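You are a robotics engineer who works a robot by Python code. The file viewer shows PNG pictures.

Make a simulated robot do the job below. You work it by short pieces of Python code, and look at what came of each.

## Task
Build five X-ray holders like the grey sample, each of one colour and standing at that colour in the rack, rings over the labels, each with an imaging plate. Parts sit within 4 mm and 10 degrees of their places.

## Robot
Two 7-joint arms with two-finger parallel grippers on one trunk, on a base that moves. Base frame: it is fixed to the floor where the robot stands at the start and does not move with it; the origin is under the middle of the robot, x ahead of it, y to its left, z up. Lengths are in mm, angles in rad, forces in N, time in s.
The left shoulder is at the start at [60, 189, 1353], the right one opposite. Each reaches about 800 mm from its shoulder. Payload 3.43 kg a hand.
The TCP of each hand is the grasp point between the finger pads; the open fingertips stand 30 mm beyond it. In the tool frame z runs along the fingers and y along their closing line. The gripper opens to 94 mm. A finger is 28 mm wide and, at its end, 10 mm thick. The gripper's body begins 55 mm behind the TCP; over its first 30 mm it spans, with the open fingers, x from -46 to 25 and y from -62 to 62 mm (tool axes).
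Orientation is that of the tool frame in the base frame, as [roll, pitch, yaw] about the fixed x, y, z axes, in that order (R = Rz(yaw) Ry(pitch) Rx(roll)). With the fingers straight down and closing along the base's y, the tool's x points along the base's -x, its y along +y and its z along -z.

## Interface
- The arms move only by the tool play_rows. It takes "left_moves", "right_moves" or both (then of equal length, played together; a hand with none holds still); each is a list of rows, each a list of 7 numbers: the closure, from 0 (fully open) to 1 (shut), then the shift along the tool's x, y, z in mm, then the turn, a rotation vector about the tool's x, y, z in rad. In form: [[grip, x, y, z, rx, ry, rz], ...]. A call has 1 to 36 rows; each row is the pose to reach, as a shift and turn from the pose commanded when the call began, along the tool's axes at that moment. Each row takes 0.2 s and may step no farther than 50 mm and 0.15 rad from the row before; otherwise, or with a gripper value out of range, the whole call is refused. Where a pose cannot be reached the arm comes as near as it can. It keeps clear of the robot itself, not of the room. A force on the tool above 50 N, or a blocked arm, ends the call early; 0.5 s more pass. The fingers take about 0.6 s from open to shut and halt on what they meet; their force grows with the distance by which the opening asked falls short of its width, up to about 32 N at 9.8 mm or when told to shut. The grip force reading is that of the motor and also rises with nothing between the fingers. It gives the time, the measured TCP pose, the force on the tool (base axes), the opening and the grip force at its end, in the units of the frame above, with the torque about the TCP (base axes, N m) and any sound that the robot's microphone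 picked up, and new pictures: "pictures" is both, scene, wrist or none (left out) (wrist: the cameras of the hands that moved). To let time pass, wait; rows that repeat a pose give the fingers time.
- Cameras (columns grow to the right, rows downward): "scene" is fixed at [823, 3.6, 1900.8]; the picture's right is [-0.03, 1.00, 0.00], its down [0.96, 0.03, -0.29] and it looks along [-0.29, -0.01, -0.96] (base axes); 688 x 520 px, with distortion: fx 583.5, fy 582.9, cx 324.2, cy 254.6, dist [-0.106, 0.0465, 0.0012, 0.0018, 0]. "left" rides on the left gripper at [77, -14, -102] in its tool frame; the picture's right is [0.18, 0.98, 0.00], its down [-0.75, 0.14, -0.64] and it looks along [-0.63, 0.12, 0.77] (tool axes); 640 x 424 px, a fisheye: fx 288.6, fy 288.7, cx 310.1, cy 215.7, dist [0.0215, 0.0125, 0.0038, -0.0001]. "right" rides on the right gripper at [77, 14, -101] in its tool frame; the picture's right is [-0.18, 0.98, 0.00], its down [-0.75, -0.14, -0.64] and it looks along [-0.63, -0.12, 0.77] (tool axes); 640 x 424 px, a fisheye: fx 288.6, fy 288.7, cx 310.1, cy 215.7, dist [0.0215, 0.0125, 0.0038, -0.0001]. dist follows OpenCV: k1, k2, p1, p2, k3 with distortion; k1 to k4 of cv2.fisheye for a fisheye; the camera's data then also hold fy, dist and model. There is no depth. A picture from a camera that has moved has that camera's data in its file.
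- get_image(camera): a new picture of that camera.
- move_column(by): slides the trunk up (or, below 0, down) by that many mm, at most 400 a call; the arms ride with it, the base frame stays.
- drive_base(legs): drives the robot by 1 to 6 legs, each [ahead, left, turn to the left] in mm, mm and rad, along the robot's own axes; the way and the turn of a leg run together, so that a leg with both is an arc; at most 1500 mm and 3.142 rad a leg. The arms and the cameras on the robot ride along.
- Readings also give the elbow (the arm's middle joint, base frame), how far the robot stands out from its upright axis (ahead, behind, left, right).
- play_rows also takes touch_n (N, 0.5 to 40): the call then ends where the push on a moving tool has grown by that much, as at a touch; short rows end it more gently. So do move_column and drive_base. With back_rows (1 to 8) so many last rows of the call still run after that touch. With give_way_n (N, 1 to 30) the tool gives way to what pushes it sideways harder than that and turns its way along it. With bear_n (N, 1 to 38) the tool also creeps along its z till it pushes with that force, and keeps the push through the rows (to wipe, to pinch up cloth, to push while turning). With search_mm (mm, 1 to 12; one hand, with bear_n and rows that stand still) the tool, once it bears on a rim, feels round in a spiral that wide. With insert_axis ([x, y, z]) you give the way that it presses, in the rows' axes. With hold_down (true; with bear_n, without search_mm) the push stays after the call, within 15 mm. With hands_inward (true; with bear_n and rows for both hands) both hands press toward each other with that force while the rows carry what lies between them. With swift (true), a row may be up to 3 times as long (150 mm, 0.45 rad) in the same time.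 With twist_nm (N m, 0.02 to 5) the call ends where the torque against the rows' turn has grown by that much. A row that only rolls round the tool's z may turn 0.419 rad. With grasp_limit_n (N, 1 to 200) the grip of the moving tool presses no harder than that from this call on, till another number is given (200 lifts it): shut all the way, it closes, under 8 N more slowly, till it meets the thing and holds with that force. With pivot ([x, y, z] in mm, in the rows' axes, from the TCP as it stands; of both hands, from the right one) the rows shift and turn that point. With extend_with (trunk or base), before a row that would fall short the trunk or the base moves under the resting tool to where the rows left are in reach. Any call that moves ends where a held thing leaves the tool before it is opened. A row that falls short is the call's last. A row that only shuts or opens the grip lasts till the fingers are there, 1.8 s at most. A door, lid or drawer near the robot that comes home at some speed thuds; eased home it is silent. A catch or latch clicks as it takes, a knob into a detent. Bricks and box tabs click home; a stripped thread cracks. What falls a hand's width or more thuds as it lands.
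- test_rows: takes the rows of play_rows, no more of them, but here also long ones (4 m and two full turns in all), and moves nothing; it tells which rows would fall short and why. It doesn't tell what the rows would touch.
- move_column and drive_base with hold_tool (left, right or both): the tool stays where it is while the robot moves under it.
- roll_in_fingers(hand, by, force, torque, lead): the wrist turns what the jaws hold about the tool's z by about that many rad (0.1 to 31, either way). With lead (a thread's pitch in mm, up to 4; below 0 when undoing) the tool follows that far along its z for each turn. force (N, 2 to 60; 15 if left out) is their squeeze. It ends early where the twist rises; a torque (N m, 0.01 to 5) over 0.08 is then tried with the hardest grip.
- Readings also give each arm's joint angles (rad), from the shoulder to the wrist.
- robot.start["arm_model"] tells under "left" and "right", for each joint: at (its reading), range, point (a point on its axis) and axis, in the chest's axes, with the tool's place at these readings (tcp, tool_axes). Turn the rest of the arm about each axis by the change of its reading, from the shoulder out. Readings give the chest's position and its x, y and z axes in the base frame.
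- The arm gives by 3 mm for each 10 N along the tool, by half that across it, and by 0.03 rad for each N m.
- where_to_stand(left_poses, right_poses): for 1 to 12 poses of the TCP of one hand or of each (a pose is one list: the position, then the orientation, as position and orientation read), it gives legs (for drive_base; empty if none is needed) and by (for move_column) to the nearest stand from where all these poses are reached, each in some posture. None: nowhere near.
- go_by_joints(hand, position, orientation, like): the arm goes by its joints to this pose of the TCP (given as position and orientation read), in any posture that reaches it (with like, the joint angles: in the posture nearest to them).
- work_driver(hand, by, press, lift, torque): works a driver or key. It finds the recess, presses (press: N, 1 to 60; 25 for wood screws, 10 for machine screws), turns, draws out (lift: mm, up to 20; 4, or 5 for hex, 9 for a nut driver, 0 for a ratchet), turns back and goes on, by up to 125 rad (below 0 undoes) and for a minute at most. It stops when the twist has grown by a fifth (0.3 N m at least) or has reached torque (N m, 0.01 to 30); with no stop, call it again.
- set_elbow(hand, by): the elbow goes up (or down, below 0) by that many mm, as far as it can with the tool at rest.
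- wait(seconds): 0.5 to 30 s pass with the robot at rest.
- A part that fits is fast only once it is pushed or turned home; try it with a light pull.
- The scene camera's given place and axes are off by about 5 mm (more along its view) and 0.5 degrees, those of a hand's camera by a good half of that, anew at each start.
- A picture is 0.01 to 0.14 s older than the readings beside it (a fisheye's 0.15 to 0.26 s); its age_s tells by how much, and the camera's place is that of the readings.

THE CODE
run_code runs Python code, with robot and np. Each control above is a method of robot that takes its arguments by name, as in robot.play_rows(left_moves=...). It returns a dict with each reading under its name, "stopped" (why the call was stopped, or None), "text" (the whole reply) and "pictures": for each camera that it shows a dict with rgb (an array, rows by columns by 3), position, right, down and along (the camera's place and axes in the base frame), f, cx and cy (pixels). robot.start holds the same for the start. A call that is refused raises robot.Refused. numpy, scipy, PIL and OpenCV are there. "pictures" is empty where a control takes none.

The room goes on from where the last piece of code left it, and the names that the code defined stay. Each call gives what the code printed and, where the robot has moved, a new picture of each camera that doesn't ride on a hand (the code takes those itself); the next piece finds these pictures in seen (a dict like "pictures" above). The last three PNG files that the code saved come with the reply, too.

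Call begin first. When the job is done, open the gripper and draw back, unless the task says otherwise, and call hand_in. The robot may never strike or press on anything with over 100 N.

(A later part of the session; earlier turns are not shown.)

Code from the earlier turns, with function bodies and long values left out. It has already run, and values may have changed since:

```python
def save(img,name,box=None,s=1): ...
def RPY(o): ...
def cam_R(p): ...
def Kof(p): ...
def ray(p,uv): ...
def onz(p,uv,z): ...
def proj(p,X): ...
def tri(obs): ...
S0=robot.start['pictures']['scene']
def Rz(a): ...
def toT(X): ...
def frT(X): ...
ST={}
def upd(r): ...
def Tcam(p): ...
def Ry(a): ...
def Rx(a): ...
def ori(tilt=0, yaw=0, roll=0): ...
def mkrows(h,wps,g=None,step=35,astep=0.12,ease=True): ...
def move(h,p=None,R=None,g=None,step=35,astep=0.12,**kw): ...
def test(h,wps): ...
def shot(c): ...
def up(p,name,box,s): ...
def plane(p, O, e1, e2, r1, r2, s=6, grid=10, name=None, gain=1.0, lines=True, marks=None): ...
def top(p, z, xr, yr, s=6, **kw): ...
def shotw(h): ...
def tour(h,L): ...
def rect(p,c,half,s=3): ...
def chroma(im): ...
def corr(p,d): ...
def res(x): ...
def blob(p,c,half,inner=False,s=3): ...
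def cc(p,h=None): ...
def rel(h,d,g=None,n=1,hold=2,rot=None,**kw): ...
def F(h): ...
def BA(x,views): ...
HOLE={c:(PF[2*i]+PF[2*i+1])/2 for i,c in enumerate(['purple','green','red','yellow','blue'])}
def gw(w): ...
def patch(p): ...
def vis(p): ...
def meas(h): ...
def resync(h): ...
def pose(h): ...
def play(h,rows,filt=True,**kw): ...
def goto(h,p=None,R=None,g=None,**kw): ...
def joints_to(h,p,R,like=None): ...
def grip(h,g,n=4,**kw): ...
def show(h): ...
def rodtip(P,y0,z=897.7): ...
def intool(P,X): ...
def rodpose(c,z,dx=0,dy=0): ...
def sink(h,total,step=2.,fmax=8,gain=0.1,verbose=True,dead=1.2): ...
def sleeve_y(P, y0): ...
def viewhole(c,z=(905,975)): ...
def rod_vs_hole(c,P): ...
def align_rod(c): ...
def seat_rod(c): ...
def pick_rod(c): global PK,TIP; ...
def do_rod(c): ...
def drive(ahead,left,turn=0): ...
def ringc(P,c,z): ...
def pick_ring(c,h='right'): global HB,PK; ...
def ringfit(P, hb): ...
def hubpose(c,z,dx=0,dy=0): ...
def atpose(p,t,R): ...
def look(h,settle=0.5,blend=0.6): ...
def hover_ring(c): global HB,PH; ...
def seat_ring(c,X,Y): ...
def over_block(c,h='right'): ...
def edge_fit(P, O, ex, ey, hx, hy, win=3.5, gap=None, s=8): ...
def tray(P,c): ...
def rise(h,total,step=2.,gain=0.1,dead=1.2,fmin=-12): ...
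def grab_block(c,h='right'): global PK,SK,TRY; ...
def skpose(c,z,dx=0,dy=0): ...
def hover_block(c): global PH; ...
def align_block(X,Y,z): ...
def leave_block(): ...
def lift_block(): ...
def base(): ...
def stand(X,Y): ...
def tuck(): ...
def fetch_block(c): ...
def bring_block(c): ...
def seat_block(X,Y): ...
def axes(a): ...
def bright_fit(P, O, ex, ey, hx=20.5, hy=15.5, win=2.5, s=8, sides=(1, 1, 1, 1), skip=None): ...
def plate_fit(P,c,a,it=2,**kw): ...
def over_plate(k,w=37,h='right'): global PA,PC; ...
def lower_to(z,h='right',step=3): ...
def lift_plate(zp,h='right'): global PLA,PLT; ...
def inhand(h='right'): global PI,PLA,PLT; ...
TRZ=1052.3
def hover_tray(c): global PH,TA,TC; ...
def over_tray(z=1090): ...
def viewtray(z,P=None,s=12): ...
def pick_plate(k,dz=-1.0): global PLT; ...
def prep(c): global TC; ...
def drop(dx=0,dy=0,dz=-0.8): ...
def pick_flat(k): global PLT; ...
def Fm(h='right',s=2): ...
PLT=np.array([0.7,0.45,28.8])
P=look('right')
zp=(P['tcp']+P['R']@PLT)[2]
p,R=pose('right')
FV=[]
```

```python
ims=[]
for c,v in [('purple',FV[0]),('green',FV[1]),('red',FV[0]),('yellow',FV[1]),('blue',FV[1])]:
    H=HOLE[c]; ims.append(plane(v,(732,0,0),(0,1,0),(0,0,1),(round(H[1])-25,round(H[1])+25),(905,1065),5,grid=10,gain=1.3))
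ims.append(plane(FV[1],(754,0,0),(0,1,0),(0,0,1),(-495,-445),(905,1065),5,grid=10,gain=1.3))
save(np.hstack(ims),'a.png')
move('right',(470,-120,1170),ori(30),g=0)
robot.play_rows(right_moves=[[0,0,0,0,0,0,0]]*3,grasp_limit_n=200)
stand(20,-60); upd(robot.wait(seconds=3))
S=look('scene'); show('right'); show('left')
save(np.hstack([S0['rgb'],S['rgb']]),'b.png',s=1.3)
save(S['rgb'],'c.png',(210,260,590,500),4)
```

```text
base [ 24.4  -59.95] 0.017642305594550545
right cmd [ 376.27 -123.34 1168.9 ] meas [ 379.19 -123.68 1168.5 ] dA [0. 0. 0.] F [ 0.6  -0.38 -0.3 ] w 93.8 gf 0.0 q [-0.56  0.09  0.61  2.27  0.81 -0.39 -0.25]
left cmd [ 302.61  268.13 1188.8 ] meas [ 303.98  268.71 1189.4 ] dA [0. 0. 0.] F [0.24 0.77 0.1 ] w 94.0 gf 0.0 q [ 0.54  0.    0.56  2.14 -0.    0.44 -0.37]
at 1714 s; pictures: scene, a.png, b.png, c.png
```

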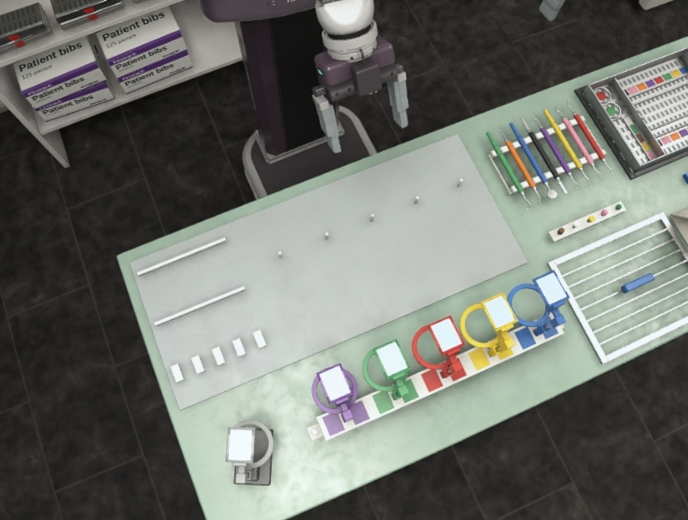

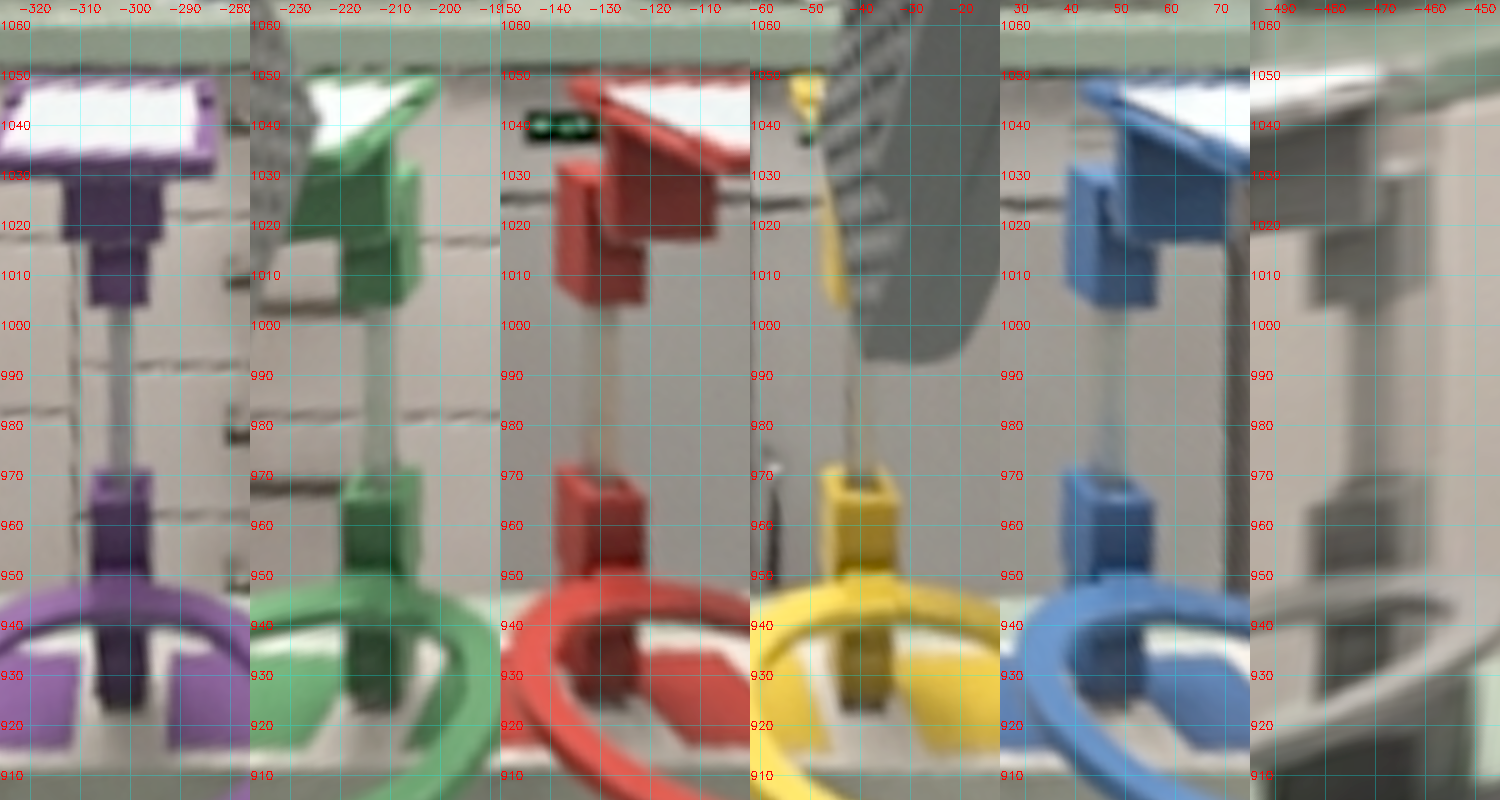

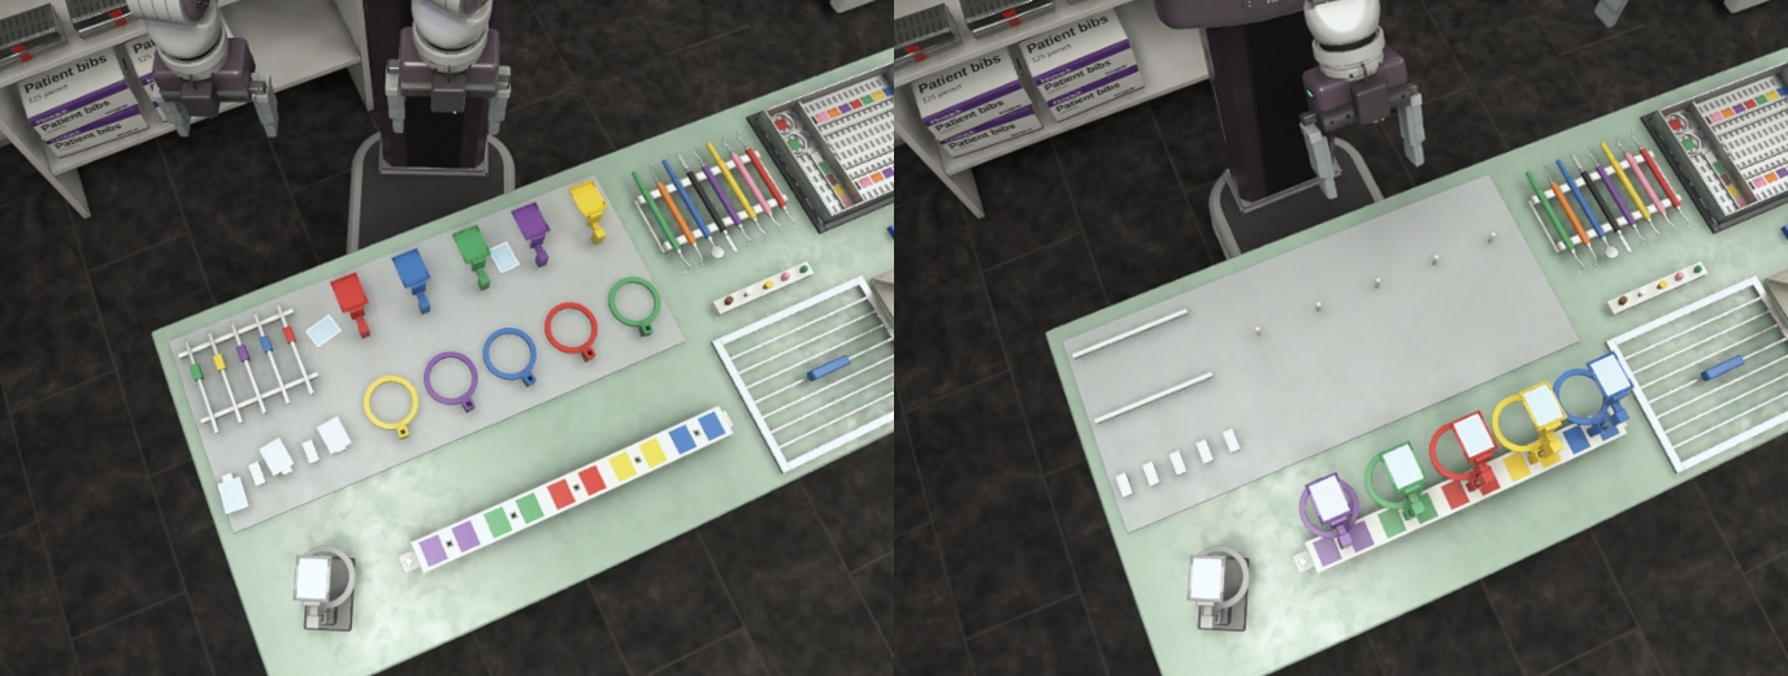

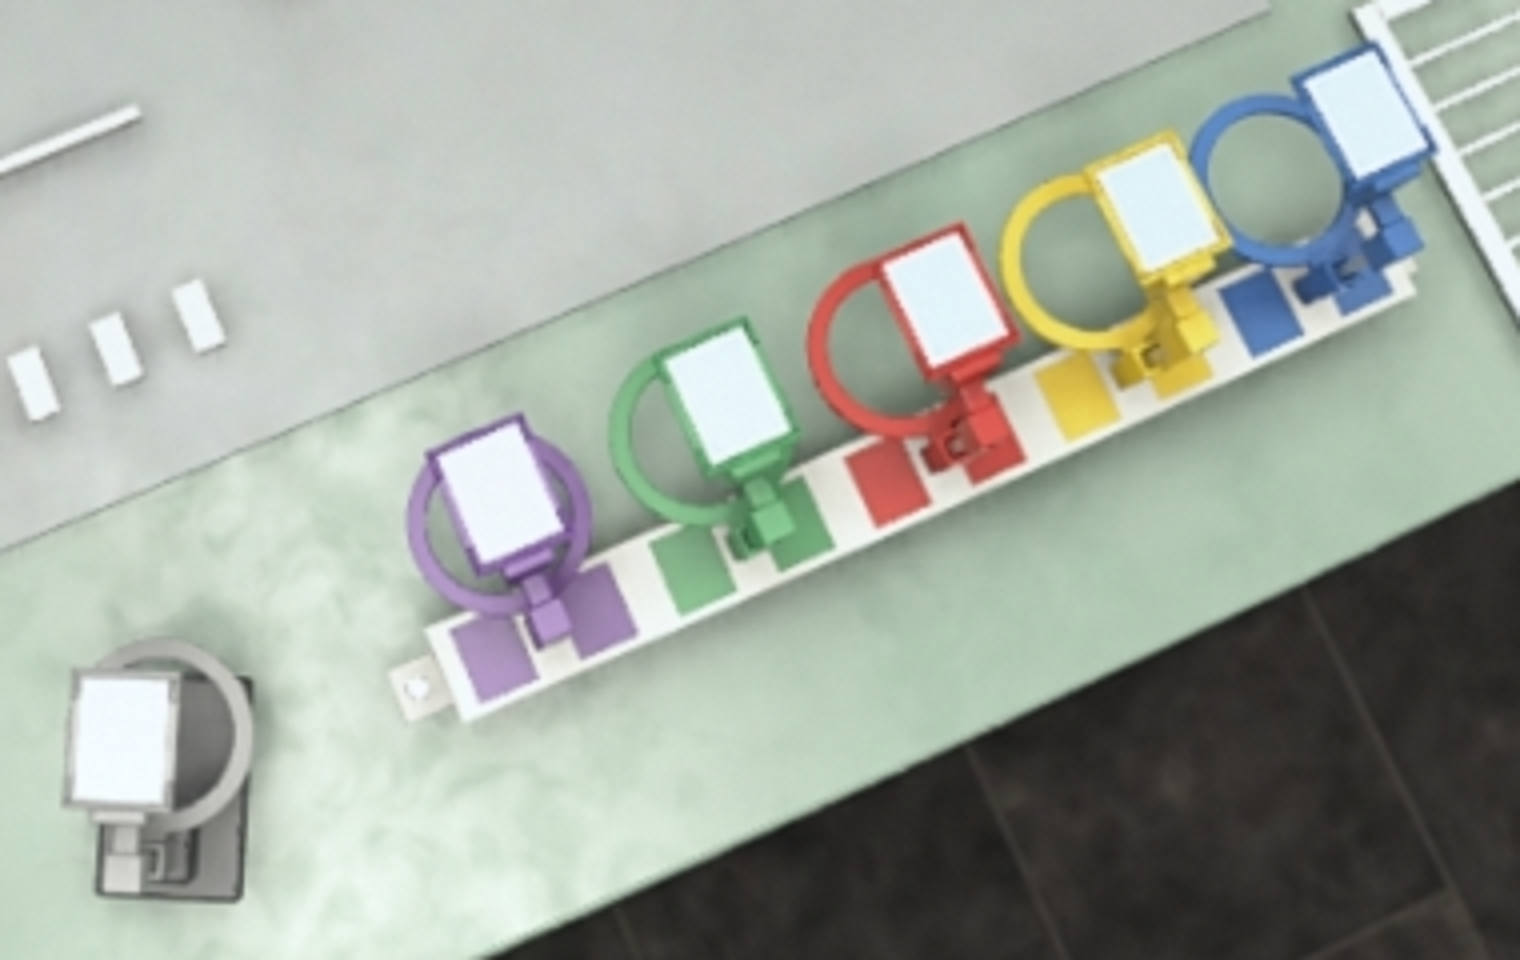

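Request:
hand_in()

```text
Handed in.
```

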